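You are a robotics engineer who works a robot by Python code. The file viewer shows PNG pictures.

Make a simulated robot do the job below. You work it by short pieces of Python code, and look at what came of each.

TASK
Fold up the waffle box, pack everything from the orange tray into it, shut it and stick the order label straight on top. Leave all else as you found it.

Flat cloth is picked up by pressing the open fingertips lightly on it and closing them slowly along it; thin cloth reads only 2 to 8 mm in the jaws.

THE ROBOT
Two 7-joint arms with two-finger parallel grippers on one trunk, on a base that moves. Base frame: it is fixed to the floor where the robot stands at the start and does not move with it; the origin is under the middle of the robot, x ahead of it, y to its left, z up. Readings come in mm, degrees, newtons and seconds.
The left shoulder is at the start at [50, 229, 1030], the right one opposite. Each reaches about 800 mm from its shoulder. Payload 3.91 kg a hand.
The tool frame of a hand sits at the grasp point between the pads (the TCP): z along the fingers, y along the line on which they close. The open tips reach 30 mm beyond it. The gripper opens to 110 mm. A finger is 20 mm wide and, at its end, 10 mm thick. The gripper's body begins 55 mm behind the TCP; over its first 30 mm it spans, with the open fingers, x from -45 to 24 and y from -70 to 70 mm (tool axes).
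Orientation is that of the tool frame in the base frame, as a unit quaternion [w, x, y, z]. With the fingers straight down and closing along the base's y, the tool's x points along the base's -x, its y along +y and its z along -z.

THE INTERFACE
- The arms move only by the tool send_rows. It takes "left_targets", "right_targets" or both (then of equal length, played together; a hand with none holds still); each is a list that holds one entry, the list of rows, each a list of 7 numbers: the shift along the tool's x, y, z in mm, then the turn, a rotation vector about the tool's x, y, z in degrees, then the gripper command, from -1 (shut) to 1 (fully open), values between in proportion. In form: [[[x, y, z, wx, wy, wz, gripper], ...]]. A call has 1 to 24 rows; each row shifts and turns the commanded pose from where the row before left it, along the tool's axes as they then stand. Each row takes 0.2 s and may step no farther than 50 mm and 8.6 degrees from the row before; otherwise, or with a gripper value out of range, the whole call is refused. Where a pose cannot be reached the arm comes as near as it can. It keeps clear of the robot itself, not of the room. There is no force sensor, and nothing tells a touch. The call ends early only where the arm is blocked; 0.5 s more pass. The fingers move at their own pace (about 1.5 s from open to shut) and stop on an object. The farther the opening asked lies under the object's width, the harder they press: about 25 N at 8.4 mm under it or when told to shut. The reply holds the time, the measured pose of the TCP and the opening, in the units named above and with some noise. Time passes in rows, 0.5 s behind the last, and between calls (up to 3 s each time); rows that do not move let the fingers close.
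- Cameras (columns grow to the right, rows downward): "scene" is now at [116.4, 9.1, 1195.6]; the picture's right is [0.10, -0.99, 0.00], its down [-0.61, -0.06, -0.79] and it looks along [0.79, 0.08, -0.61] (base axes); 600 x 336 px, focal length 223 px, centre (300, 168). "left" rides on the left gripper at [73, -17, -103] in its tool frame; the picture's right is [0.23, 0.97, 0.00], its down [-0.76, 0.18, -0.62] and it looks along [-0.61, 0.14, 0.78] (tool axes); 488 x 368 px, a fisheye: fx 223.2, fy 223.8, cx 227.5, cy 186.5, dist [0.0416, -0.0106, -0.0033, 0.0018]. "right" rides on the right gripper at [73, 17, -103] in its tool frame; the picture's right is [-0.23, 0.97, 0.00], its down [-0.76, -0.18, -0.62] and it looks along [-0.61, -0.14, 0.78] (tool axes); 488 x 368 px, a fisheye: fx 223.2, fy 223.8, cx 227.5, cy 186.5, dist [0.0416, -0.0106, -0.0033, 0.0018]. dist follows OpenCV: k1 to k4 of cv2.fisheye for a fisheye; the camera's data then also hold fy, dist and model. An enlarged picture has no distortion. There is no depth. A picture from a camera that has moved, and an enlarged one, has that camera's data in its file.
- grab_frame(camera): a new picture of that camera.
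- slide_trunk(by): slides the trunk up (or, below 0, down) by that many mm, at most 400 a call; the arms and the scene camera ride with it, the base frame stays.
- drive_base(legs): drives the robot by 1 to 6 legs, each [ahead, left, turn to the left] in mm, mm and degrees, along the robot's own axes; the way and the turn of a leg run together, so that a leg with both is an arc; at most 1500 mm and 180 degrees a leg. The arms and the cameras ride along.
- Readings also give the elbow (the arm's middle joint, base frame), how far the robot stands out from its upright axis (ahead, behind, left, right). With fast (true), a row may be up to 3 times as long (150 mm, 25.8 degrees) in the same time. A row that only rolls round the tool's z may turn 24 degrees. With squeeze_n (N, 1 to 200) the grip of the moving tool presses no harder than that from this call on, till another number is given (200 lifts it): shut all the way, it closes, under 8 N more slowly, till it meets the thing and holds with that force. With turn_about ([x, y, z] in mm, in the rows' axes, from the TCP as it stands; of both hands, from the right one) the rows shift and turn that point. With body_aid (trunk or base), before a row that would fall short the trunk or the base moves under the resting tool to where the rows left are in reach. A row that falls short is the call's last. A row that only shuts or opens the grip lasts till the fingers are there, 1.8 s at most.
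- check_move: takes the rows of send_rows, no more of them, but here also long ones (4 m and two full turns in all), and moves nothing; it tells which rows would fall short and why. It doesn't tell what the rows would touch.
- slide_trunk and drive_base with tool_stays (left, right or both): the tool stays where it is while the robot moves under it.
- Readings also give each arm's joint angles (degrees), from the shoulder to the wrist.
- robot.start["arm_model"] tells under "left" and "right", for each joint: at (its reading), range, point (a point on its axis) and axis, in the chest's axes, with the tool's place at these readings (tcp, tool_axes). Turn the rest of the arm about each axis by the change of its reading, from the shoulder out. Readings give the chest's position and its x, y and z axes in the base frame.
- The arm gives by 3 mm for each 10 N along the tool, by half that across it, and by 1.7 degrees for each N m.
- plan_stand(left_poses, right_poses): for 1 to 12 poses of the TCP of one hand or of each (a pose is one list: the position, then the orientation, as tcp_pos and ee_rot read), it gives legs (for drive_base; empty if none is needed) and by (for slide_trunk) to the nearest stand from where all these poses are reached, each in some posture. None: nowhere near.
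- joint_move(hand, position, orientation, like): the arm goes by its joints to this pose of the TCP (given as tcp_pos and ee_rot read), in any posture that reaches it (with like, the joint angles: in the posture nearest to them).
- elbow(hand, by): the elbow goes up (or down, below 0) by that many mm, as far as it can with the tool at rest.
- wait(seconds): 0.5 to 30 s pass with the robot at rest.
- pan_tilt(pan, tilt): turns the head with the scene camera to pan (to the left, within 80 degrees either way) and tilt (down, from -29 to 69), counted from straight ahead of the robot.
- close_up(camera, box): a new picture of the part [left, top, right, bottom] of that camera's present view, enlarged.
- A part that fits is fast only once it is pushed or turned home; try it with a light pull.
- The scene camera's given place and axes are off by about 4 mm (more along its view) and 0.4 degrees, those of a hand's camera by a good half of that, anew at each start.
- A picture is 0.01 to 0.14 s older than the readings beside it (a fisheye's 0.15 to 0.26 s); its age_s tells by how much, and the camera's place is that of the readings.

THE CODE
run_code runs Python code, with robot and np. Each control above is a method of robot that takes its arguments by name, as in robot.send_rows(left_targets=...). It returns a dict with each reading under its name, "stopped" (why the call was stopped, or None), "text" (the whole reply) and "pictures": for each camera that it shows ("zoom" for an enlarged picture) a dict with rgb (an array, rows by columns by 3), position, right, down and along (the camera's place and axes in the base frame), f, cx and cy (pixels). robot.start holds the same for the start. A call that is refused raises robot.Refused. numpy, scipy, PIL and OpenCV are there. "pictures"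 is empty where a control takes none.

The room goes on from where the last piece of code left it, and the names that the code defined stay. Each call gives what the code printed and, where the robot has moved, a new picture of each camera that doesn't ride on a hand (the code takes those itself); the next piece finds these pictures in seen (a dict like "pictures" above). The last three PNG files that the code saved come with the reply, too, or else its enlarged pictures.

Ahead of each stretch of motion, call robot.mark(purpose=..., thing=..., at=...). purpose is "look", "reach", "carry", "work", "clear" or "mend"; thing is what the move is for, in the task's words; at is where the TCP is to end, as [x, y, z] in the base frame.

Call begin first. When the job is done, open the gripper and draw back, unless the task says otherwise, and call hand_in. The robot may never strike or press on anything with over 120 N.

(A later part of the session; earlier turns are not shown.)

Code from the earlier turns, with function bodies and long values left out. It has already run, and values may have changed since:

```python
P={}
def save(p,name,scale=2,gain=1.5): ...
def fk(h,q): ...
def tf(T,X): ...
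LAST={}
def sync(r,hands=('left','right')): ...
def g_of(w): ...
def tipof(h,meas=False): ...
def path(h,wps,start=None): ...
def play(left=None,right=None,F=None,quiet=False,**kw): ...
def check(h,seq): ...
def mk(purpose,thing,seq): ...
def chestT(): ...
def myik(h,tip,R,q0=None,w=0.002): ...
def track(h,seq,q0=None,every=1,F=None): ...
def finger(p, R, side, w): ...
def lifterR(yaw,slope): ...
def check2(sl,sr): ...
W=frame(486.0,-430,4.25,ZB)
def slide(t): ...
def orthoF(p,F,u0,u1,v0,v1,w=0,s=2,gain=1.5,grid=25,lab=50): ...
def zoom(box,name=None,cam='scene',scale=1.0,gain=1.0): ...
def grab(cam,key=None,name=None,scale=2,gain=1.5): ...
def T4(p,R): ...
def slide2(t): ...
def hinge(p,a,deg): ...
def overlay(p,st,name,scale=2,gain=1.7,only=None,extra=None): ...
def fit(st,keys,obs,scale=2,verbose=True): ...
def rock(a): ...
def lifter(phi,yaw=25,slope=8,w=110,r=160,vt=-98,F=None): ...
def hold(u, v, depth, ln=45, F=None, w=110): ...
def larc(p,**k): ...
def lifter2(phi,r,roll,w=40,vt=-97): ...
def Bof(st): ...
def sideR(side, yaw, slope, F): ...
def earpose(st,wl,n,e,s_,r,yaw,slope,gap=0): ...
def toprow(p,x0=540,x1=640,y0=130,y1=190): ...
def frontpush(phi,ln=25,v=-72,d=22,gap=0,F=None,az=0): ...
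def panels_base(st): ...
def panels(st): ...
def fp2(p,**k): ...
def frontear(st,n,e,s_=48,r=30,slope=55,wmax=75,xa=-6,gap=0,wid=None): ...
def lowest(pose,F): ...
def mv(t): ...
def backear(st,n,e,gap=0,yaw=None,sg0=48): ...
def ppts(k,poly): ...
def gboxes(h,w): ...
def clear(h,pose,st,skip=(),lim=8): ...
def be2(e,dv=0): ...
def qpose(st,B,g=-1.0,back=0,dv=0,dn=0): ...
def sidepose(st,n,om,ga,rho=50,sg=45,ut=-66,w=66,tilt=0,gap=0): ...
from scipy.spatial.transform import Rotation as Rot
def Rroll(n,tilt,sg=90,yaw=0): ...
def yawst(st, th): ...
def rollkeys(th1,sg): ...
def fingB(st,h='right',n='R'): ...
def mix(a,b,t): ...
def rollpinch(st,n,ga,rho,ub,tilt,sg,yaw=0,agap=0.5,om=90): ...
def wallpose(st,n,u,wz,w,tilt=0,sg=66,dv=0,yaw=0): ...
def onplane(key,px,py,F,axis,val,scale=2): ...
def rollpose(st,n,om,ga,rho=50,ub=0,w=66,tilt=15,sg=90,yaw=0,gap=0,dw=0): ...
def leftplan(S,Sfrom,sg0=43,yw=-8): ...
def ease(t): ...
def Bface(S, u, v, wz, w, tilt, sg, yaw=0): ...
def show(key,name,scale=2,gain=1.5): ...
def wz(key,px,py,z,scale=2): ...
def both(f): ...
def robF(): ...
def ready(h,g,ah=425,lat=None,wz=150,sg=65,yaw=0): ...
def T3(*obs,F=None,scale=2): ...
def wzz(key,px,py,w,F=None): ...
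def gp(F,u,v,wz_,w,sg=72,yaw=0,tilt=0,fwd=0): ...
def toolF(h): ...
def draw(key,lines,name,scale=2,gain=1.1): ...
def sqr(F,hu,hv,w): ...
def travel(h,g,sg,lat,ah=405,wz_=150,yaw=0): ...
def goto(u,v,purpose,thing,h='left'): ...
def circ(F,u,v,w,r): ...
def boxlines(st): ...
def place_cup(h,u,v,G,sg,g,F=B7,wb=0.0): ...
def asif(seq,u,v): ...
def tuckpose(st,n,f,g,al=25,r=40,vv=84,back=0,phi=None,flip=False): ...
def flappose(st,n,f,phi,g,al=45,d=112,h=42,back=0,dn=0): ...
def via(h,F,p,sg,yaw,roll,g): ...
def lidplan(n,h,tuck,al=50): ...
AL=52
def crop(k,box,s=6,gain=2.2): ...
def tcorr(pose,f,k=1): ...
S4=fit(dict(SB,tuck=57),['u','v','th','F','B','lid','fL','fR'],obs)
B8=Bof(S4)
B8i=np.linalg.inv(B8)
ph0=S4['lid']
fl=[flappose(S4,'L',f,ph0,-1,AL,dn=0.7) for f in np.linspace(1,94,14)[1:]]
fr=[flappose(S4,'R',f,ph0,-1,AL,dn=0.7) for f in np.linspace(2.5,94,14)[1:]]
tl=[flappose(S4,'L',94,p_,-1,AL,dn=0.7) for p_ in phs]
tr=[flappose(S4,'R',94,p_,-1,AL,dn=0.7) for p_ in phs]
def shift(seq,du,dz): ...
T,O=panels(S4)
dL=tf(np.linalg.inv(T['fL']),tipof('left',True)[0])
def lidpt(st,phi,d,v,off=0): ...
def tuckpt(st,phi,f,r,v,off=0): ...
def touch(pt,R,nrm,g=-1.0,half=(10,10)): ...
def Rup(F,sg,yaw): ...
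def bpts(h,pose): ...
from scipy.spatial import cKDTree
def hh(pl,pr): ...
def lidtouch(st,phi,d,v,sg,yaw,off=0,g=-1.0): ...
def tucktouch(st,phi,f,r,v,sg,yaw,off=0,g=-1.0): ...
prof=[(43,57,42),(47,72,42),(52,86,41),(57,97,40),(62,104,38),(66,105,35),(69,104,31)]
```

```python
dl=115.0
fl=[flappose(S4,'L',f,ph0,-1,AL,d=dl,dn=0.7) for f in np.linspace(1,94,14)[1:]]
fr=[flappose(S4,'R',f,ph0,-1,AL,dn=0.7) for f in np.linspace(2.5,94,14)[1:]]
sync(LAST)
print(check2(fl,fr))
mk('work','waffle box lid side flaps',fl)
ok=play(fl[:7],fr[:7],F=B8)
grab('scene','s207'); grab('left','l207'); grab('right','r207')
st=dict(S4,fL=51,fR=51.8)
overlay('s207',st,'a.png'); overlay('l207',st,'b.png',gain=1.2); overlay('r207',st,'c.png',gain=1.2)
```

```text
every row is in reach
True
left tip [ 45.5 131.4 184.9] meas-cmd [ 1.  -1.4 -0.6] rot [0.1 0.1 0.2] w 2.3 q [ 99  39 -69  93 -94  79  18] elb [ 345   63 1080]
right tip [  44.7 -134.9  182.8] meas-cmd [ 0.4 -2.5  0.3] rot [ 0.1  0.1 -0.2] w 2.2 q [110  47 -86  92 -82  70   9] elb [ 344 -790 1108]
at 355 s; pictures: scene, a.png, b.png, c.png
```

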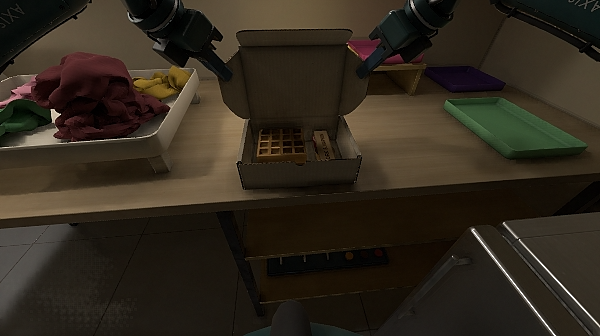

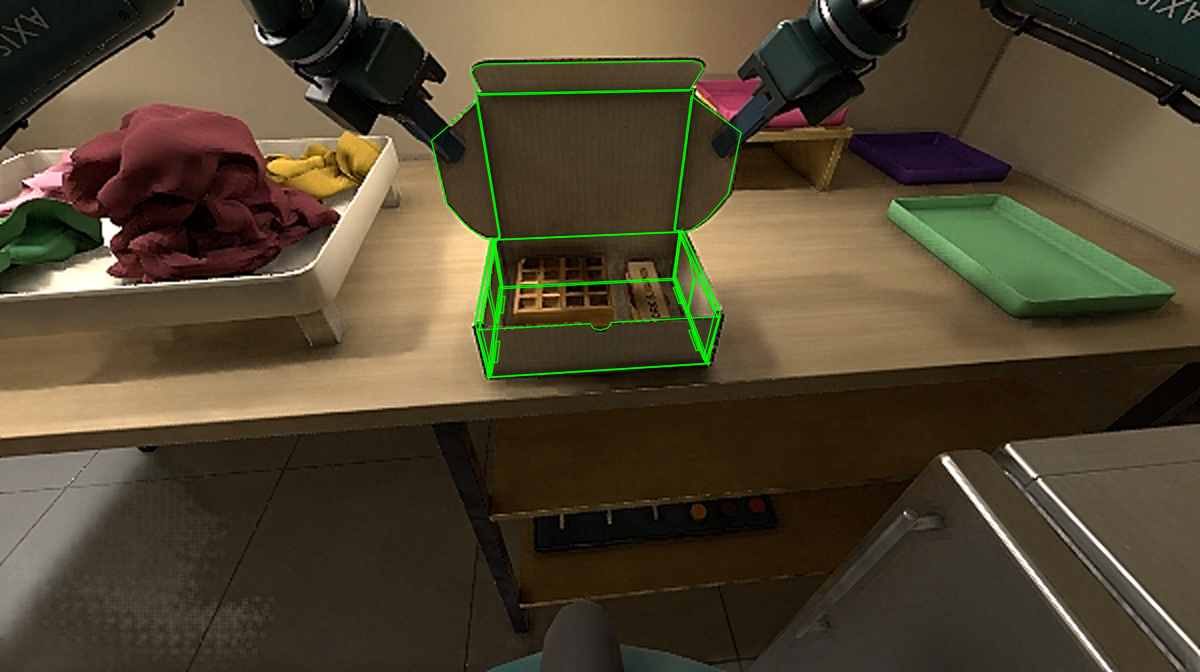

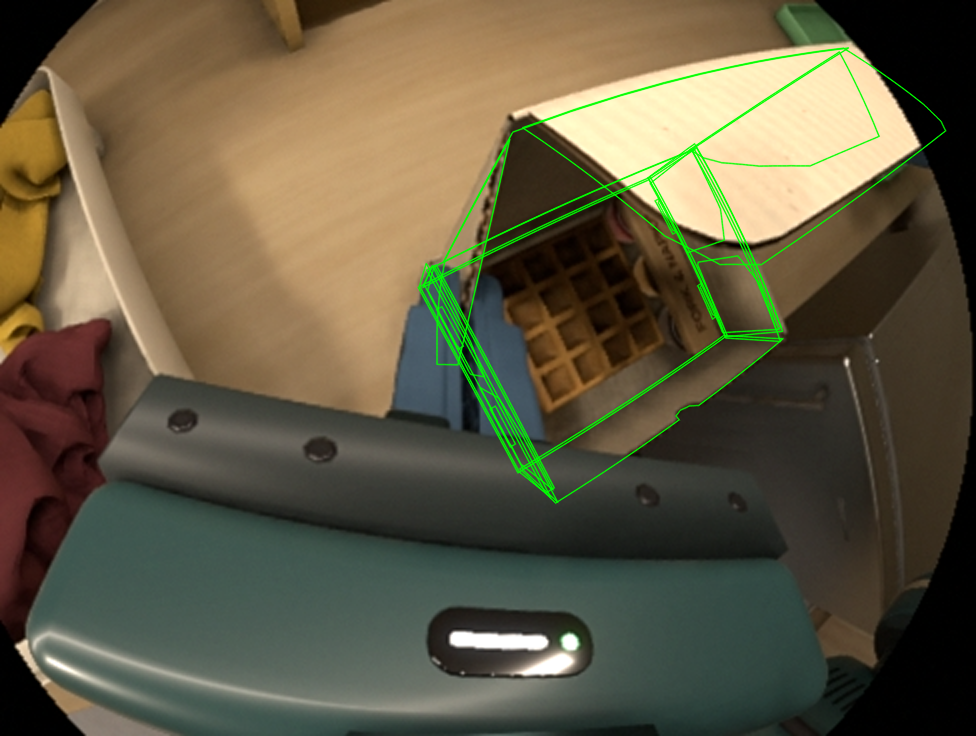

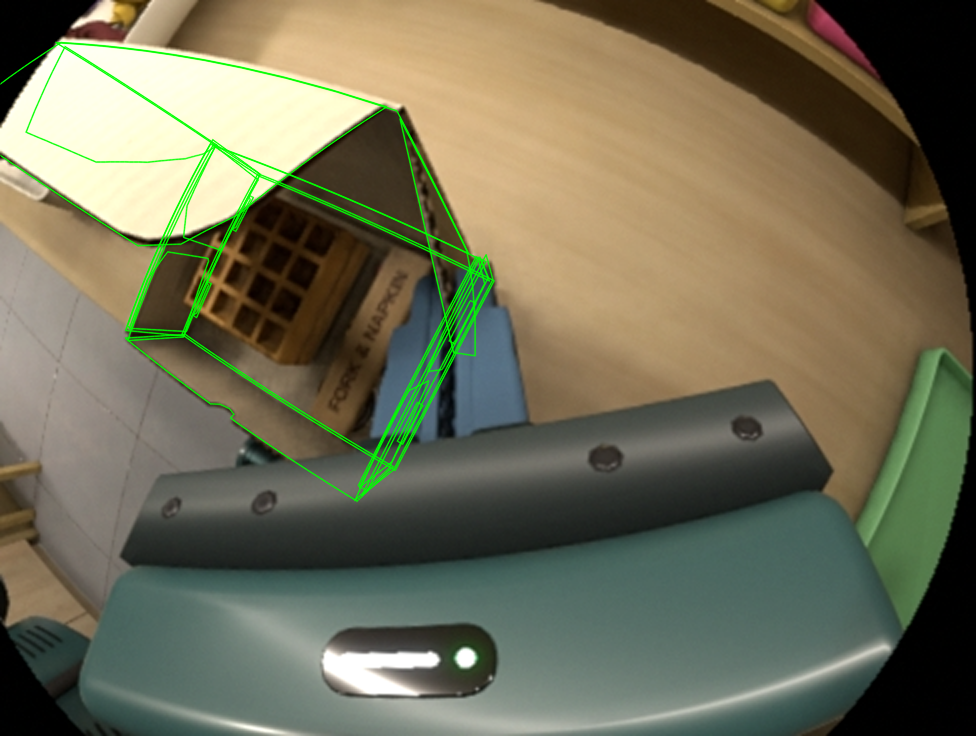

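```python
ok=play(fl[7:],fr[7:],F=B8)
grab('scene','s208'); grab('left','l208'); grab('right','r208')
st=dict(S4,fL=94,fR=94)
P['z208']=zoom([215,20,385,200],None,'scene')
overlay('z208',st,'a.png'); overlay('l208',st,'b.png',gain=1.2); overlay('r208',st,'c.png',gain=1.2)
```

```text
left tip [ 36.5 103.4 184.6] meas-cmd [ 0.7  0.1 -0.7] rot [-0.   0.1  0.2] w 2.3 q [ 108   24  -80   94 -110   96   72] elb [ 373   -4 1124]
right tip [  36.  -102.8  182.2] meas-cmd [ 0.2  0.6 -0.2] rot [ 0.1  0.1 -0.2] w 2.2 q [ 119   33  -95   98 -101   82   68] elb [ 364 -732 1159]
at 357 s; pictures: scene, a.png, b.png, c.png
```

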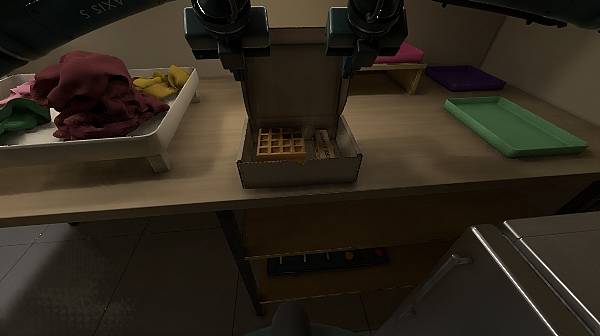

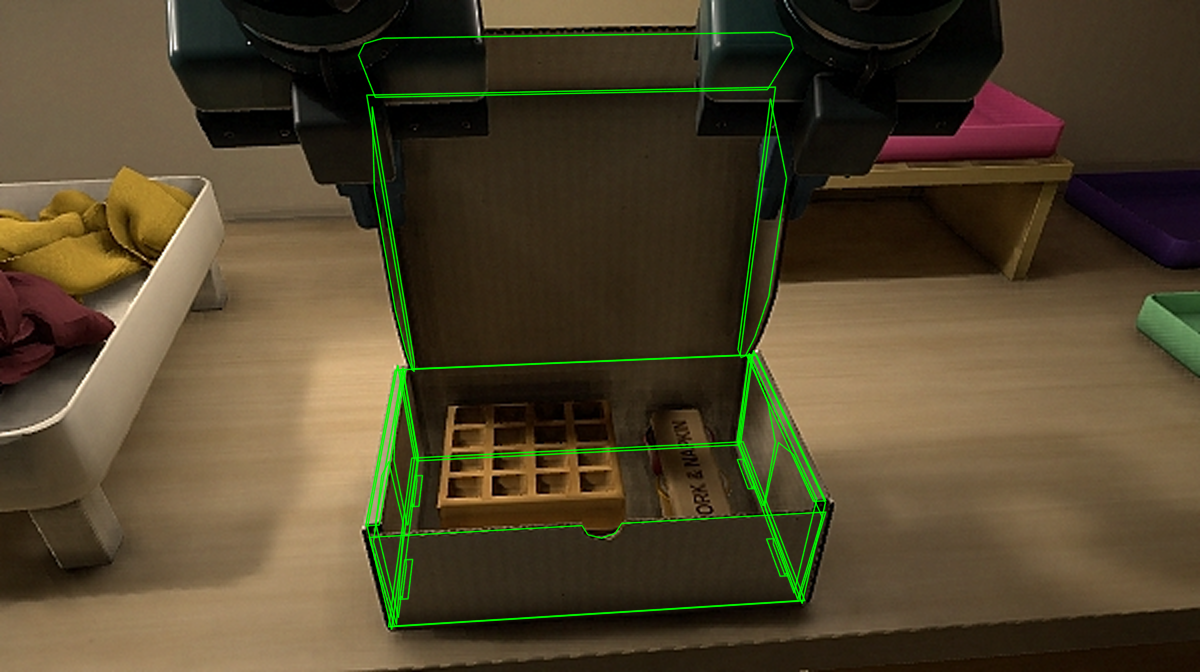

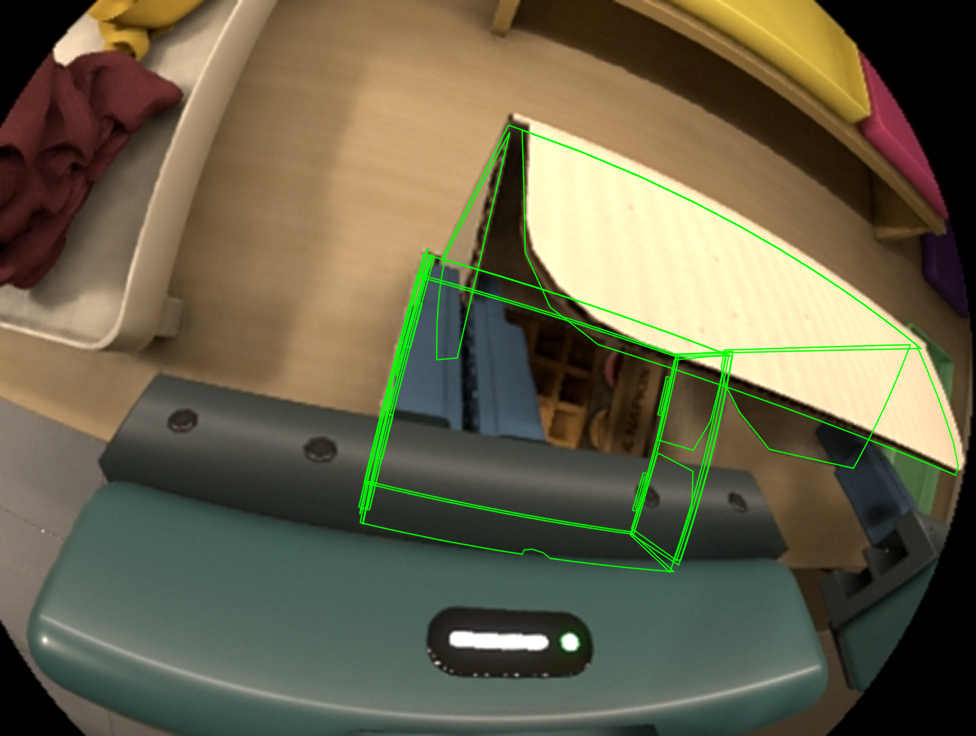

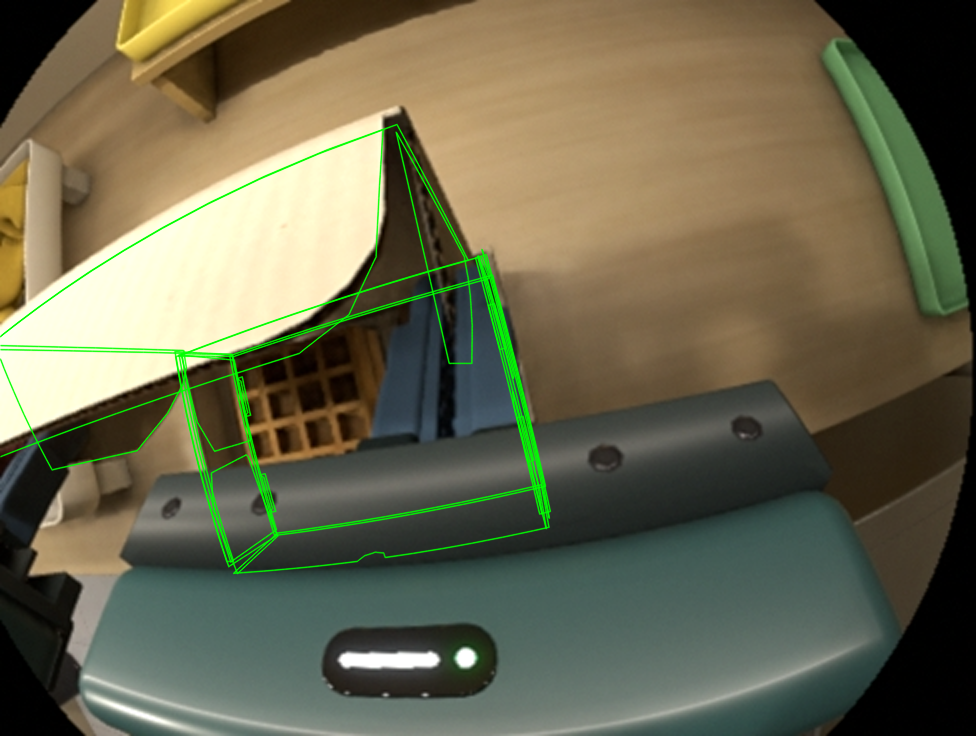

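```python
phs=np.linspace(ph0,43,11)[1:]
tl=[flappose(S4,'L',94,p_,-1,AL,d=dl,dn=0.7) for p_ in phs]; tr=[flappose(S4,'R',94,p_,-1,AL,dn=0.7) for p_ in phs]
if check2(tl,tr):
    mk('work','waffle box lid',tl)
    ok=play(tl[:6],tr[:6],F=B8)
    st=dict(S4,fL=94,fR=94,lid=phs[5])
    grab('left','l209'); grab('right','r209')
    P['z209']=zoom([215,80,385,200],None,'scene')
    overlay('z209',st,'a.png'); overlay('l209',st,'b.png',gain=1.2); save(P['z209'],'c.png',2,2.2); print(phs[5])
```

```text
every row is in reach
left tip [ -9.6 101.9 154.9] meas-cmd [ 0.2 -1.5  0.4] rot [-0.1 -0.   0.2] w 2.3 q [ 104   30  -89  124 -140   97   96] elb [ 368   22 1100]
right tip [ -10.6 -104.9  152. ] meas-cmd [-2.1 -1.6  0.1] rot [ 0.1 -0.1  0. ] w 2.2 q [ 116   41 -103  129 -138   83   98] elb [ 354 -766 1139]
25.64
at 358 s; pictures: scene, a.png, b.png, c.png
```

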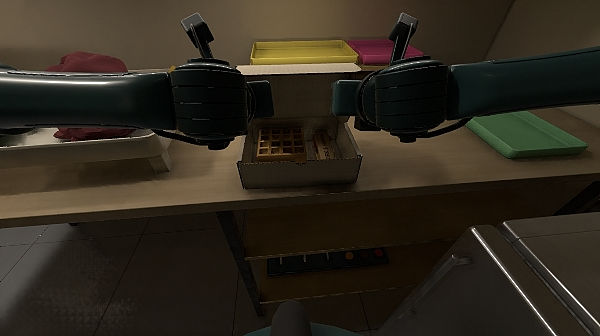

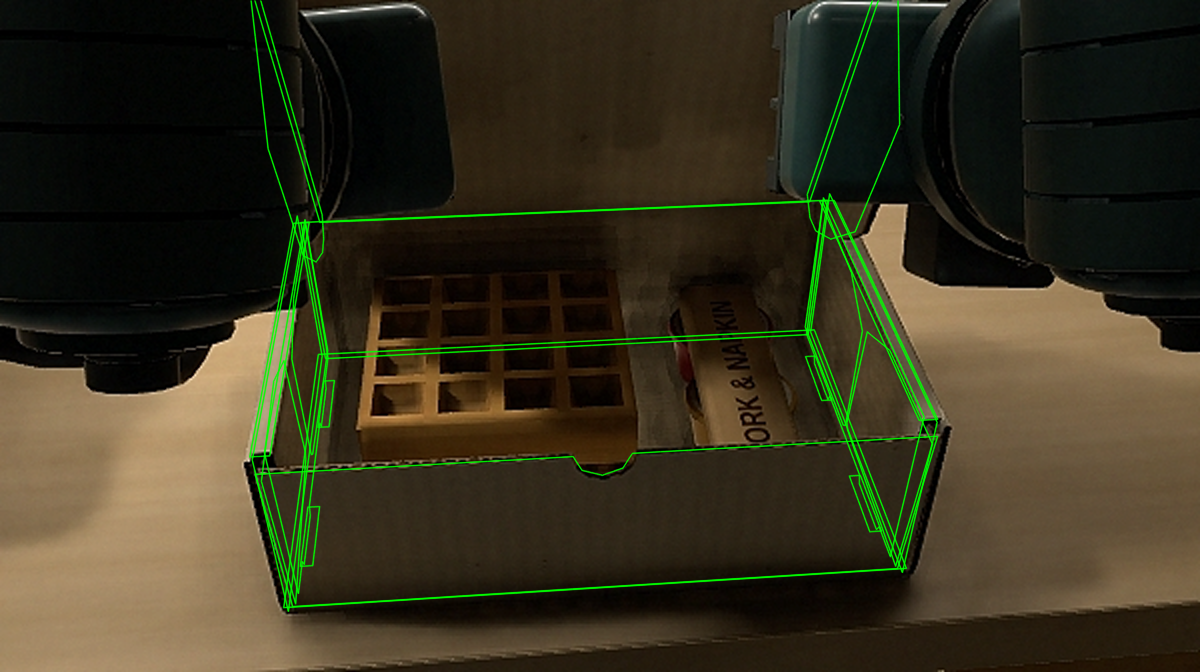

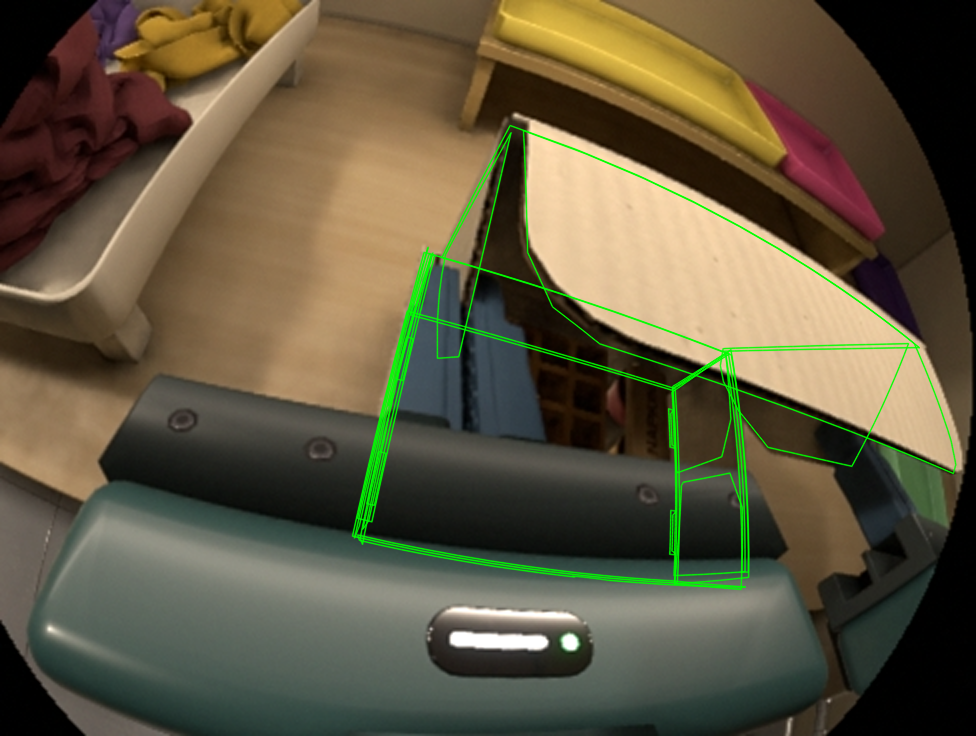

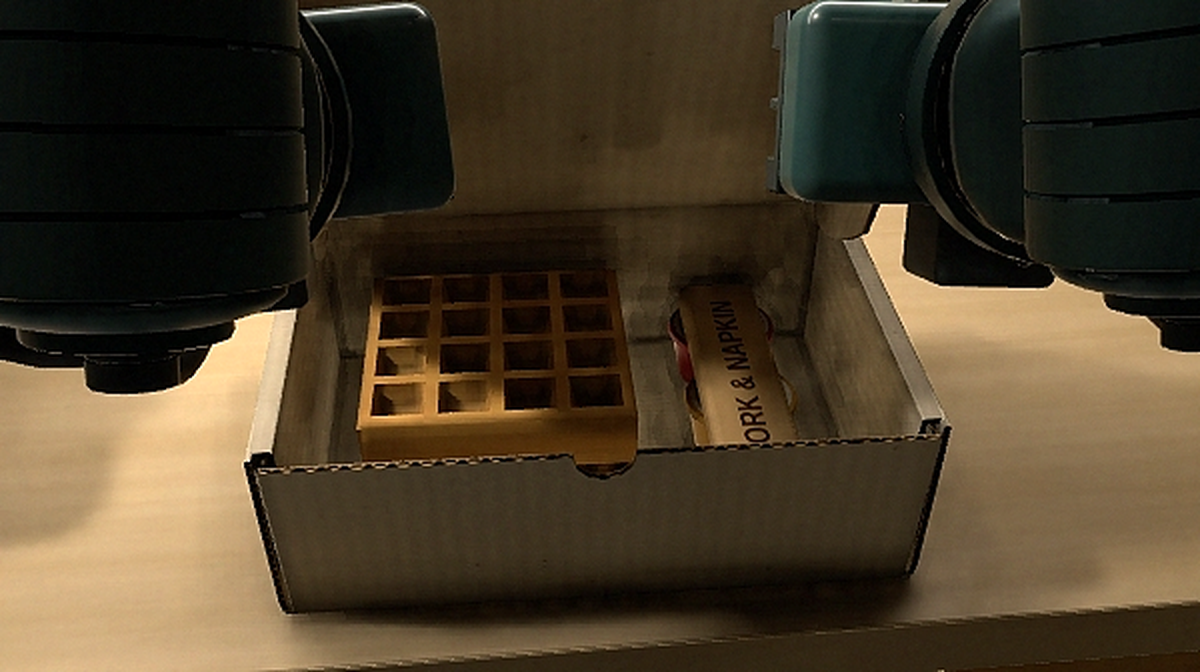

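```python
if check2(tl[6:],tr[6:]):
    ok=play(tl[6:]+[tl[-1]],tr[6:]+[tr[-1]],F=B8)
    st=dict(S4,fL=94,fR=94,lid=43)
    grab('left','l210'); grab('right','r210')
    P['z210']=zoom([215,80,385,200],None,'scene')
    overlay('z210',st,'a.png'); overlay('l210',st,'b.png',gain=1.4); overlay('r210',st,'c.png',gain=1.4)
```

```text
every row is in reach
left tip [-31.3 102.3 124.2] meas-cmd [-0.7 -1.   0.2] rot [-0.2 -0.   0.4] w 2.3 q [ 109   24 -112  133 -162  104  118] elb [ 376   -5 1120]
right tip [ -31.3 -104.4  121.5] meas-cmd [-2.8 -1.1 -0.4] rot [ 0.1 -0.1 -0.2] w 2.2 q [ 123   31 -129  138 -164   92  127] elb [ 365 -722 1168]
at 360 s; pictures: scene, a.png, b.png, c.png
```

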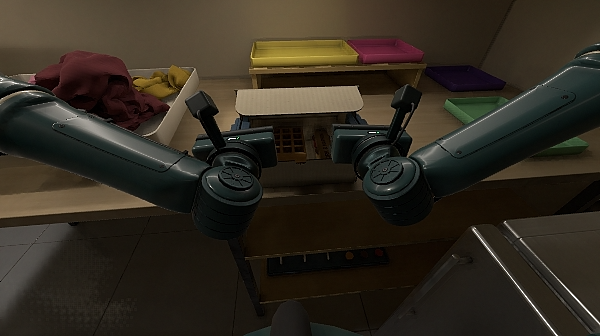

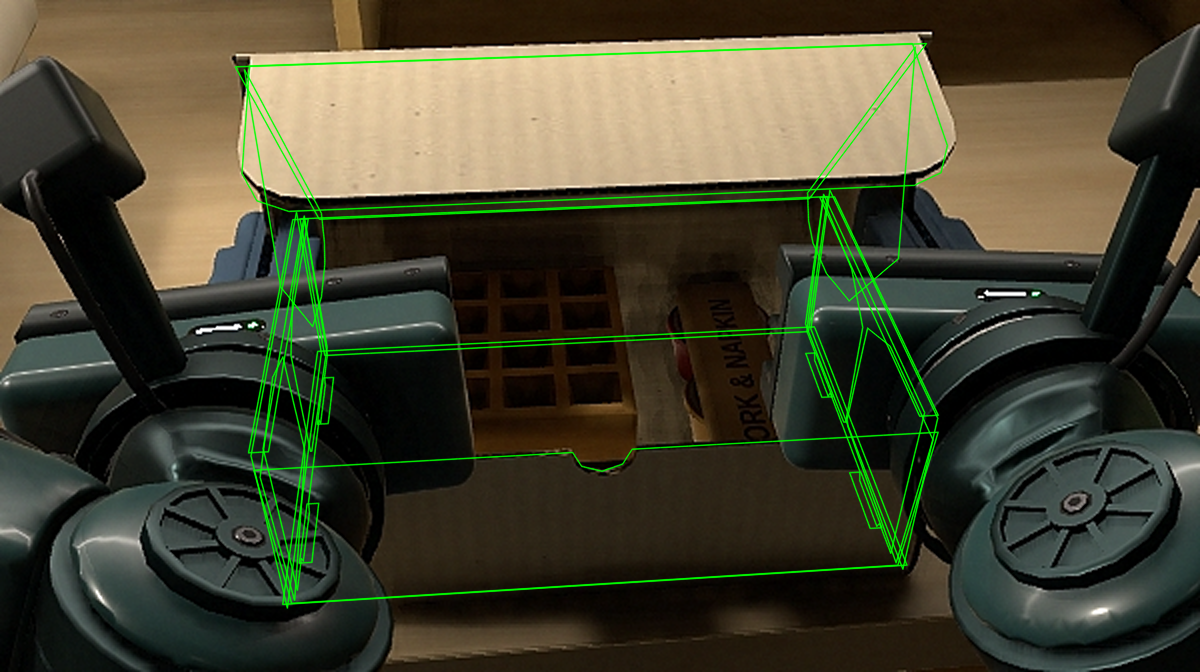

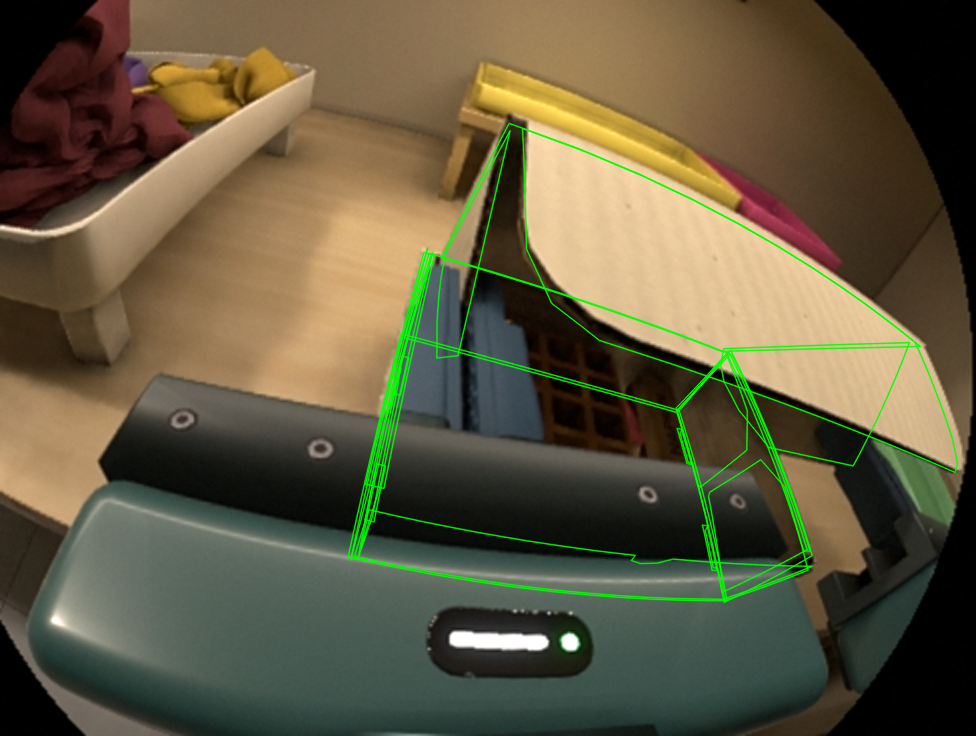

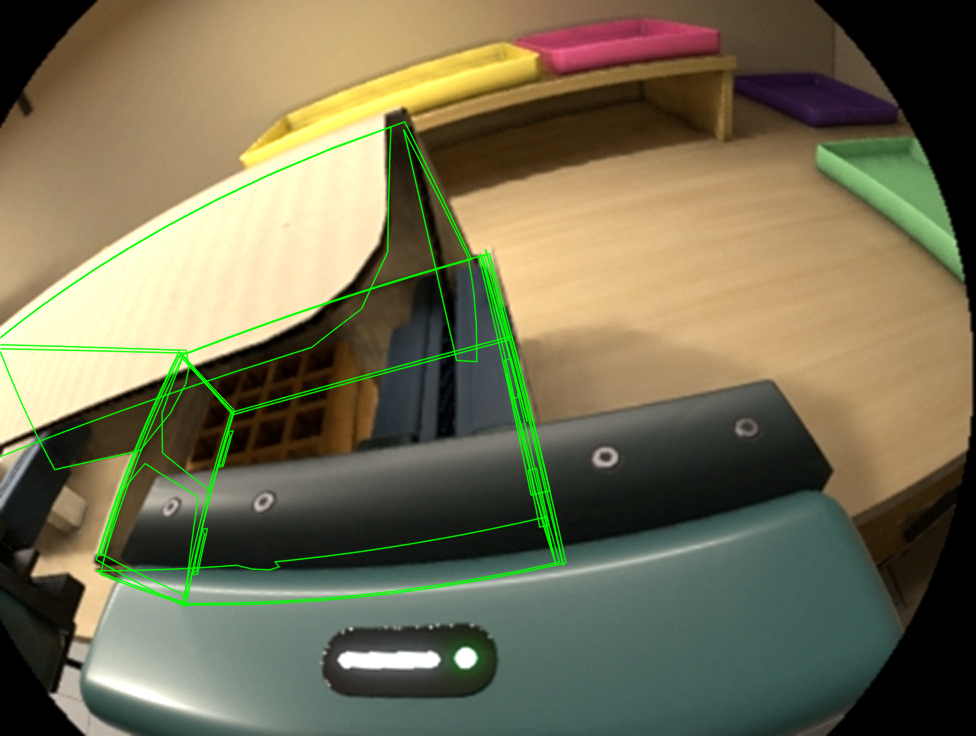

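```python
S5=dict(S4,lid=43,fL=90,fR=90,tuck=55)
sync(LAST)
def BP(u,v,w_): return tf(B8,np.array([u,v,w_],float))
VL,VR=12,-14; sgL,yawL=28,-22; sgR,yawR=62,62; DR=128
g20=g_of(20)
t0,R0=tipof('right')
a1=(t0-R0[:,2]*4,R0,g20)
a2=(t0-R0[:,2]*38+B8[:3,:3]@np.array([0,-3,2.]),Rup(B8,16,4),g20)
a3=(BP(-72,-140,150),Rup(B8,30,22),g_of(10))
a4=(BP(-45,-135,205),Rup(B8,46,42),-1.0)
e=lidtouch(S5,43,DR,VR,sgR,yawR,off=0)
a5=(BP(0,-70,212),Rup(B8,58,57),-1.0)
a6=lidtouch(S5,43,DR,VR,sgR,yawR,off=14)
print(tf(B8i,e[0]).round(),tf(B8i,a6[0]).round())
sr=path('right',[(t0,R0,g20,10),a2+(14,6),a3+(25,8),a4+(25,8),a5+(30,8),a6+(30,8)])
pL=(*tipof('left'),-1.0)
for i,p in enumerate(sr): print(i,tf(B8i,p[0]).round(),clear('right',p,S5,lim=12),hh(pL,p))
check('right',sr); qR=track('right',sr,every=3)
qL=None
for ph,f,r in prof:
    st=dict(S5,lid=ph,tuck=f)
    a=tucktouch(S4,ph,f,r,VL,sgL,yawL); b=lidtouch(S4,ph,DR,VR,sgR,yawR)
    for _ in range(3): qL,eL=myik('left',a[0],a[1],qL,0.01); qR,eR=myik('right',b[0],b[1],qR,0.01)
    print(ph,f,tf(B8i,a[0]).round(),clear('left',a,st,lim=8),clear('right',b,st,lim=8),hh(a,b),qL.round(),round(eL,1),qR.round(),round(eR,1))
```

```text
[ -1. -14. 172.] [  9. -14. 181.]
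0 [ -31. -104.  121.] ['fR/tip+:4.5', 'fR/fin+:5.2', 'fR/tip-:10.7'] 62.8
1 [ -44. -105.  124.] ['fR/tip+:5.9', 'fR/tip-:10.4'] 69.3
2 [ -56. -105.  126.] ['fR/tip+:6.7', 'fR/tip-:10.3'] 75.0
3 [ -69. -106.  128.] [] 79.0
4 [ -70. -117.  136.] [] 100.4
5 [ -71. -129.  143.] [] 121.2
6 [ -72. -140.  150.] [] 142.9
7 [ -65. -139.  164.] [] 152.0
8 [ -58. -138.  177.] [] 163.0
9 [ -52. -136.  191.] [] 172.2
10 [ -45. -135.  205.] [] 177.4
11 [ -30. -113.  207.] [] 164.8
12 [-15. -92. 210.] [] 155.7
13 [  0. -70. 212.] [] 150.5
14 [  3. -51. 202.] [] 137.4
15 [  6. -33. 192.] [] 126.5
16 [  9. -14. 181.] [] 112.9
right right hand would fall short: row 4, 5 (row 4: joint 4 at its end (1 is at the shoulder); short by 12.0 mm and 3.0 degrees; another posture of the arm reaches the last pose; with body_aid the robot looks for a place from which the rows are in reach)
0 0.0 [ 126   29 -132  138 -163   91  130] elb [-144 -270  329] wr [-140  -28  150]
3 14.6 [ 131   38 -126  143 -152   79  117] elb [-180 -311  334] wr [-157  -46  194]
6 0.0 [ 160   58 -146  140 -124   37   77] elb [-306 -385  335] wr [-141 -146  260]
9 0.0 [ 154   56 -133  120  -70   42   17] elb [-290 -379  337] wr [ -76 -169  338]
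12 0.0 [ 140   41 -120   95  -49   58   -9] elb [-216 -322  359] wr [  13 -129  388]
15 0.0 [ 133   28 -117   82  -45   63  -17] elb [-164 -261  362] wr [ 62 -63 383]
16 0.0 [ 131   24 -116   80  -44   64  -18] elb [-152 -244  361] wr [ 70 -42 376]
43 57 [-72.  12. 186.] ['tuck/tip+:0.4', 'tuck/tip-:-0.8'] ['lid/tip+:5.3', 'lid/tip-:0.0'] 49.2 [ 116.   27.  -90.  128. -126.   78.   89.] 0.0 [ 132.   25. -117.   84.  -45.   62.  -16.] 0.0
47 72 [-76.  12. 165.] ['tuck/tip+:2.0', 'tuck/tip-:-0.6'] ['lid/tip+:5.1', 'lid/tip-:0.6'] 52.3 [ 114.   27.  -92.  130. -130.   78.   91.] 0.0 [ 132.   26. -118.   86.  -46.   60.  -15.] 0.0
52 86 [-75.  12. 144.] ['tuck/tip+:3.3', 'tuck/tip-:-0.5'] ['lid/tip+:4.8', 'lid/tip-:0.4'] 48.9 [ 112.   27.  -94.  131. -134.   79.   93.] 0.0 [ 132.   27. -118.   90.  -47.   58.  -14.] 0.0
57 97 [-81.  12. 111.] ['tuck/tip+:3.1', 'tuck/tip-:0.2'] ['lid/tip+:4.5', 'lid/tip-:-0.2'] 53.0 [ 109.   26.  -98.  133. -140.   80.   97.] 0.0 [ 133.   28. -119.   92.  -47.   57.  -12.] 0.0
62 104 [-79.  12.  98.] ['tuck/tip+:3.5', 'tuck/tip-:0.6'] ['lid/tip+:3.7', 'lid/tip-:-0.8'] 48.2 [ 107.   25.  -99.  133. -143.   80.   98.] 0.0 [ 133.   29. -120.   95.  -48.   55.  -11.] 0.0
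66 105 [-80.  12.  90.] ['tuck/tip+:3.3', 'tuck/tip-:0.8'] ['lid/tip+:3.1', 'lid/tip-:-0.9'] 45.2 [ 106.   25. -100.  133. -145.   80.   99.] 0.0 [ 133.   29. -120.   97.  -49.   53.  -10.] 0.0
69 104 [-82.  12.  86.] ['F/tip+:5.1', 'F/tip-:5.8', 'tuck/tip+:3.1', 'tuck/tip-:0.2'] ['lid/tip+:2.6', 'lid/tip-:-0.6'] 42.5 [ 106.   25. -101.  134. -146.   80.   99.] 0.0 [ 133.   29. -121.   98.  -50.   52.  -10.] 0.0
at 360 s; pictures: scene
```

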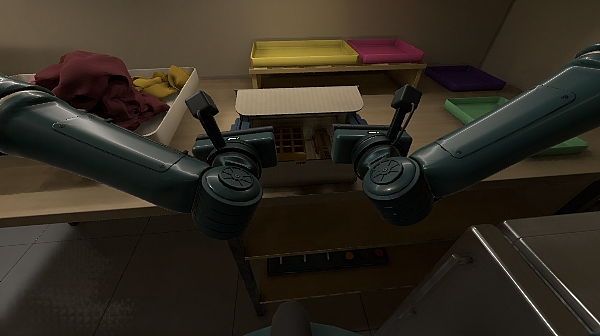

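```python
def wrist_d(h,pose):
    pts=fk(h,np.array(LAST[h+'_joint angles']))[2]; sh=tf(chestT(),pts[1]); wr=pose[0]-220*pose[1][:,2]
    return round(float(np.linalg.norm(wr-sh)))
print(wrist_d('right',(t0,R0)),wrist_d('left',tipof('left')))
print(np.degrees(np.arcsin(-(B8[:3,:3].T@R0)[2,2])),(B8[:3,:3].T@R0).round(2))
wps=[(t0,R0,g20,10),
 (BP(-43,-105,116),Rup(B8,16,2),g20,14,7),
 (BP(-55,-107,108),Rup(B8,27,-1),g20,14,6.5),
 (BP(-60,-140,112),Rup(B8,38,-9),g_of(12),18,7),
 (BP(-35,-150,150),Rup(B8,50,0),-1.0,22,7.5),
 (BP(-12,-135,200),Rup(B8,58,25),-1.0,28,8),
 (BP(4,-70,208),Rup(B8,62,52),-1.0,30,8),
 a6+(30,8)]
sr=path('right',wps)
for i,p in enumerate(sr): print(i,tf(B8i,p[0]).round(),clear('right',p,S5,lim=12),hh(pL,p),wrist_d('right',p))
check('right',sr); qR=track('right',sr,every=2)
```

```text
255 283
7.520108634298725 [[ 0.13 -0.05  0.99]
 [-0.06 -1.   -0.05]
 [ 0.99 -0.05 -0.13]]
0 [ -31. -104.  121.] ['fR/tip+:4.5', 'fR/fin+:5.2', 'fR/tip-:10.7'] 62.8 255
1 [ -37. -105.  119.] ['fR/tip+:5.9', 'fR/fin+:9.8', 'fR/tip-:10.6'] 69.7 247
2 [ -43. -105.  116.] ['fR/tip+:6.5', 'fR/tip-:10.0'] 75.9 242
3 [ -49. -106.  112.] ['fR/tip+:7.5', 'fR/tip-:9.4'] 74.0 245
4 [ -55. -107.  108.] ['fR/tip+:8.5', 'fR/tip-:8.4'] 72.1 250
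5 [ -58. -123.  110.] ['tuck/body:10.7', 'fR/tip-:-3.0'] 81.9 260
6 [ -60. -140.  112.] ['tuck/body:6.8'] 91.1 273
7 [ -52. -143.  125.] ['tuck/body:10.5'] 103.6 292
8 [ -43. -147.  137.] [] 115.2 315
9 [ -35. -150.  150.] [] 127.0 340
10 [ -29. -146.  162.] [] 135.6 357
11 [ -24. -143.  175.] [] 146.0 377
12 [ -18. -139.  187.] [] 157.8 398
13 [ -12. -135.  200.] [] 170.6 420
14 [  -8. -119.  202.] [] 167.2 434
15 [  -4. -102.  204.] [] 164.2 448
16 [ -0. -86. 206.] [] 159.0 464
17 [  4. -70. 208.] [] 151.3 481
18 [  6. -51. 199.] [] 138.3 484
19 [  7. -33. 190.] [] 127.1 488
20 [  9. -14. 181.] [] 112.9 493
right every row is in reach
0 0.0 [ 126   29 -132  138 -163   91  130] elb [-144 -270  329] wr [-140  -28  150]
2 0.0 [ 131   34 -132  141 -156   79  123] elb [-173 -296  342] wr [-145  -47  177]
4 0.0 [ 135   35 -128  139 -138   74  117] elb [-185 -296  356] wr [-142  -38  208]
6 0.0 [ 140   38 -126  134 -117   72  107] elb [-207 -312  363] wr [-122  -47  248]
8 0.0 [ 142   44 -123  126 -102   66   84] elb [-226 -333  356] wr [-87 -73 296]
10 0.0 [ 141   46 -119  116  -89   64   61] elb [-228 -341  348] wr [-56 -95 336]
12 0.0 [ 138   46 -114  106  -77   66   38] elb [-220 -341  341] wr [ -26 -113  370]
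14 0.0 [ 134   43 -109   97  -68   69   20] elb [-201 -328  338] wr [   4 -114  391]
16 0.0 [ 129   37 -105   89  -62   71    4] elb [-175 -305  335] wr [ 33 -98 398]
18 0.0 [ 125   32 -102   83  -59   73   -6] elb [-152 -281  329] wr [ 56 -73 393]
20 0.0 [ 121   27 -101   80  -58   71  -11] elb [-132 -258  321] wr [ 70 -42 376]
at 360 s; pictures: scene
```

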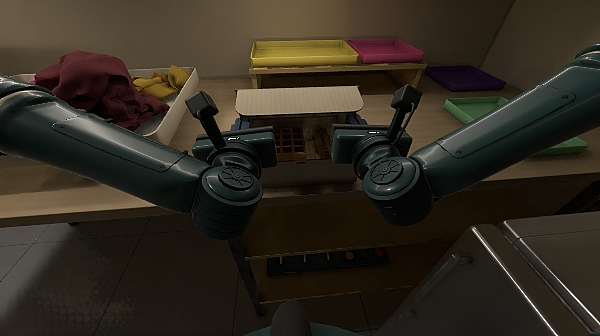

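```python
wps=[(t0,R0,g20,10),
 (BP(-43,-105,116),Rup(B8,18,0),g20,14,7),
 (BP(-66,-107,106),Rup(B8,31,-3),g20,14,7),
 (BP(-68,-142,106),Rup(B8,36,-8),g_of(12),18,7),
 (BP(-40,-160,140),Rup(B8,48,2),-1.0,24,7.5),
 (BP(-12,-138,198),Rup(B8,58,26),-1.0,28,8),
 (BP(4,-70,208),Rup(B8,62,52),-1.0,30,8),
 a6+(30,8)]
sr=path('right',wps)
fine=path('right',[w[:3]+(6,3) for w in wps])
for i,p in enumerate(fine):
    c=clear('right',p,S5,lim=10)
    if c: print(i,tf(B8i,p[0]).round(),c,wrist_d('right',p))
check('right',sr); print(len(sr),[wrist_d('right',p) for p in sr[:8]])
```

```text
0 [ -31. -104.  121.] ['fR/tip+:4.5', 'fR/fin+:5.2'] 255
1 [ -34. -105.  120.] ['fR/tip+:5.1', 'fR/fin+:7.3'] 252
2 [ -37. -105.  119.] ['fR/tip+:5.7', 'fR/fin+:9.6'] 249
3 [ -40. -105.  117.] ['fR/tip+:6.1'] 248
4 [ -43. -105.  116.] ['fR/tip+:6.5'] 247
5 [ -48. -105.  114.] ['fR/tip+:6.8'] 247
6 [ -52. -106.  112.] ['fR/tip+:7.2', 'fR/tip-:9.7'] 247
7 [ -57. -106.  110.] ['fR/tip+:7.7', 'fR/tip-:9.2'] 248
8 [ -61. -107.  108.] ['fR/tip+:8.6', 'fR/tip-:8.8'] 249
10 [ -66. -113.  106.] ['fR/tip-:5.6'] 252
11 [ -67. -119.  106.] ['fR/tip-:4.8'] 253
12 [ -67. -125.  106.] ['fR/tip-:4.5'] 254
13 [ -67. -130.  106.] ['fR/tip-:7.6'] 255
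right every row is in reach
21 [255, 249, 247, 247, 251, 254, 257, 275]
at 360 s; pictures: scene
```

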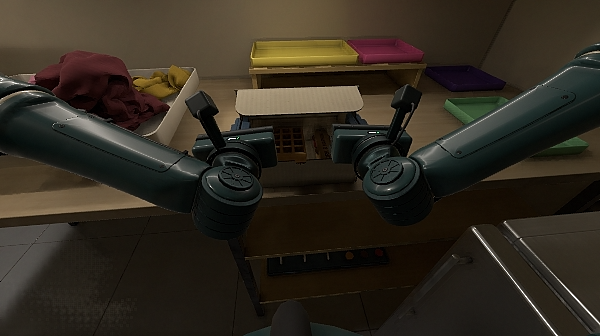

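```python
wps[2]=(BP(-70,-107,105),Rup(B8,32,-3),g20,13,7); wps[3]=(BP(-71,-142,105),Rup(B8,36,-8),g_of(12),15,7)
sr=path('right',wps); check('right',sr); print(len(sr))
mk('clear','waffle box lid right flap',sr[:1]); play(None,sr[:1],quiet=True)
mk('reach','waffle box lid top',sr)
ok=play(None,sr[1:]+[sr[-1]],F=B8)
grab('left','l211'); grab('right','r211')
P['z211']=zoom([215,60,385,200],None,'scene')
overlay('z211',S5,'a.png'); overlay('l211',S5,'b.png',gain=1.4); overlay('r211',S5,'c.png',gain=1.2)
```

```text
right every row is in reach
23
left tip [-31.6 102.  123.9] meas-cmd [-0.3 -0.4 -0.3] rot [ 0.2 -0.2 -0.2] w 2.3 q [ 109   24 -112  133 -162  104  118] elb [ 377   -7 1117]
right tip [ 11.  -15.2 181.9] meas-cmd [ 1.8 -1.2  0.5] rot [-0.1  0.5 -0.3] w 0.1 q [ 122   27 -102   79  -57   71  -12] elb [ 372 -695 1178]
at 366 s; pictures: scene, a.png, b.png, c.png
```

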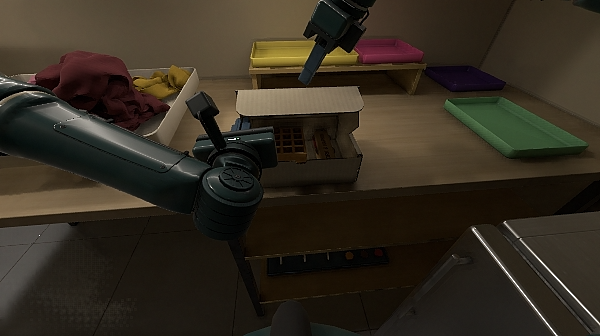

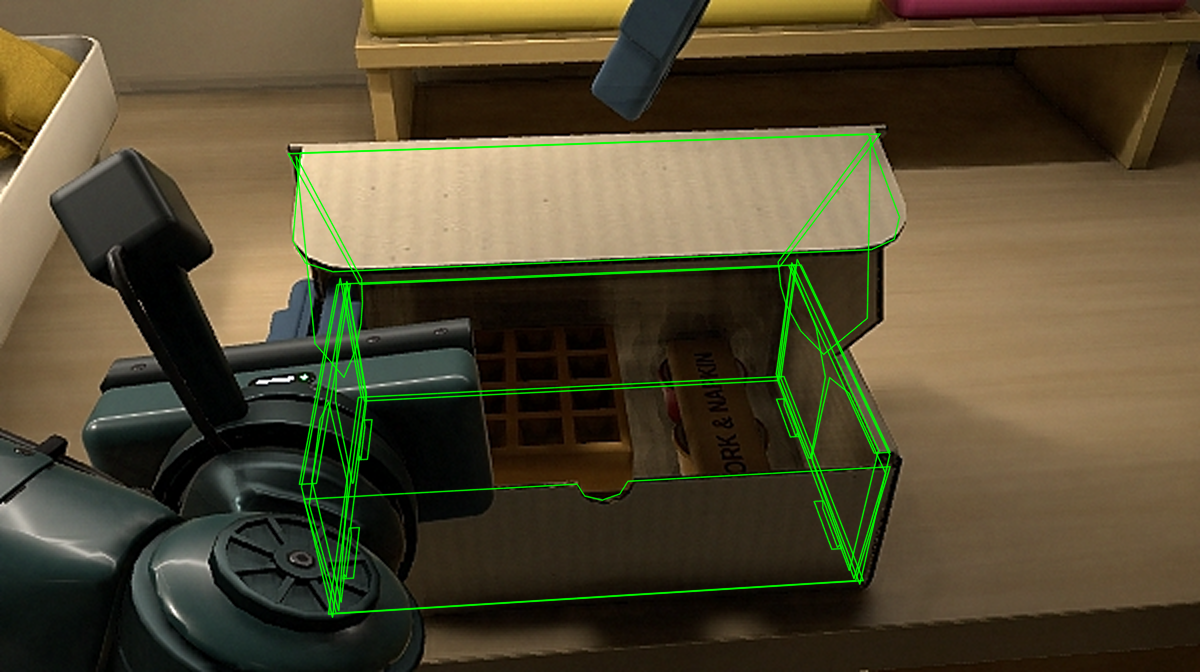

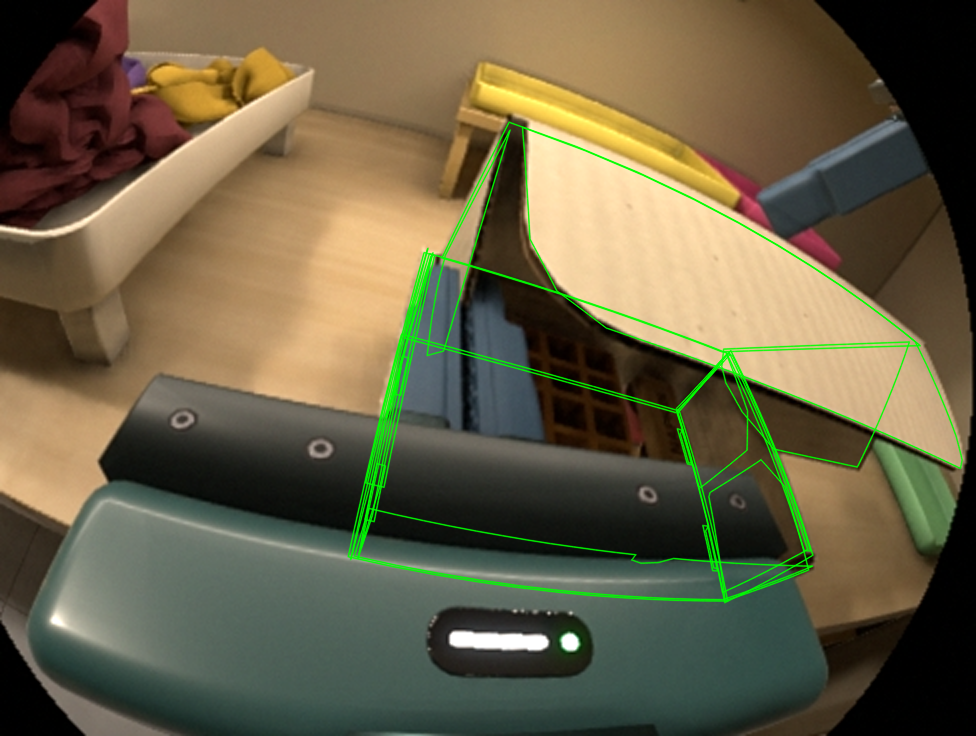

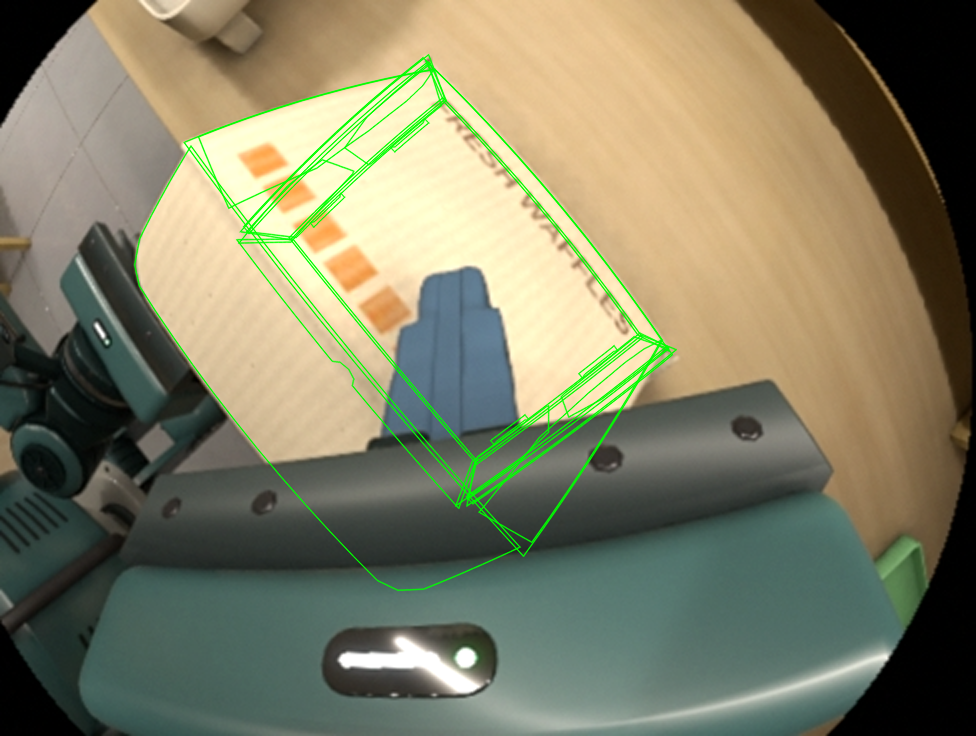

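```python
def tucktouch2(st,phi,f,r,v,sg,yaw,off=0,g=-1.0):
    F=Bof(st); R=Rup(F,sg,yaw); T=panels(dict(st,lid=phi,tuck=f))[0]['tuck']; n=-T[:3,2]
    corners=np.array([[a,b,0] for a in(-8.5,8.5) for b in(-8.5,8.5)])@R.T
    return (tuckpt(st,phi,f,r,v,off)-n*(corners@n).min(),R,g)
sync(LAST)
t0,R0=tipof('left')
sgL,yawL=28,-18
c0=tucktouch2(S5,43,55,50,VL,sgL,yawL,off=12); print(tf(B8i,c0[0]).round())
wl=[(t0,R0,g20,10),
 (BP(-46,103,120),Rup(B8,15,0),g20,15,7),
 (BP(-78,103,118),Rup(B8,26,0),g20,17,7),
 (BP(-122,80,140),Rup(B8,30,-4),g_of(6),24,7),
 (BP(-126,45,190),Rup(B8,29,-10),-1.0,28,7),
 (BP(-104,20,203),Rup(B8,28,-16),-1.0,26,7),
 c0+(16,7)]
sl=path('left',wl); eR=lidtouch(S5,43,DR,VR,sgR,yawR,off=0.5)
for i,p in enumerate(path('left',[w[:3]+(7,3) for w in wl])):
    c=clear('left',p,S5,lim=12)
    if c: print(i,tf(B8i,p[0]).round(),c,wrist_d('left',p))
print(len(sl),[wrist_d('left',p) for p in sl],min(hh(p,eR) for p in sl)); check('left',sl); track('left',sl,every=3);
```

```text
[-84.  12. 197.]
0 [-32. 102. 124.] ['fL/tip-:1.9', 'fL/fin-:3.6'] 282
1 [-36. 102. 123.] ['fL/tip-:3.0', 'fL/fin-:8.0'] 277
2 [-41. 103. 121.] ['fL/tip-:3.8'] 272
3 [-46. 103. 120.] ['fL/tip-:4.5'] 267
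4 [-52. 103. 120.] ['fL/tip-:4.5'] 264
5 [-59. 103. 119.] ['fL/tip-:4.5'] 262
6 [-65. 103. 119.] ['fL/tip-:6.3'] 259
7 [-72. 103. 118.] ['fL/tip-:10.6'] 258
35 [-84.  12. 197.] ['tuck/tip+:11.5', 'tuck/tip-:10.8'] 305
15 [282, 274, 267, 260, 256, 251, 247, 244, 252, 260, 270, 281, 292, 298, 305] 46.4
left every row is in reach
0 0.0 [ 109   24 -112  132 -162  104  118] elb [-78 430 265] wr [-138  158  152]
3 0.0 [ 112   28 -105  137 -145   99  112] elb [-91 451 279] wr [-156  169  196]
6 0.0 [ 115   26  -95  140 -128  100  110] elb [-95 443 297] wr [-189  163  238]
9 0.0 [ 119   24  -87  137 -120   98  105] elb [-101  430  319] wr [-203  150  281]
12 0.0 [ 119   24  -85  130 -121   89   95] elb [-101  430  320] wr [-179  140  306]
14 0.0 [ 117   24  -87  128 -124   85   92] elb [-97 432 310] wr [-158  138  300]
at 366 s; pictures: scene
```

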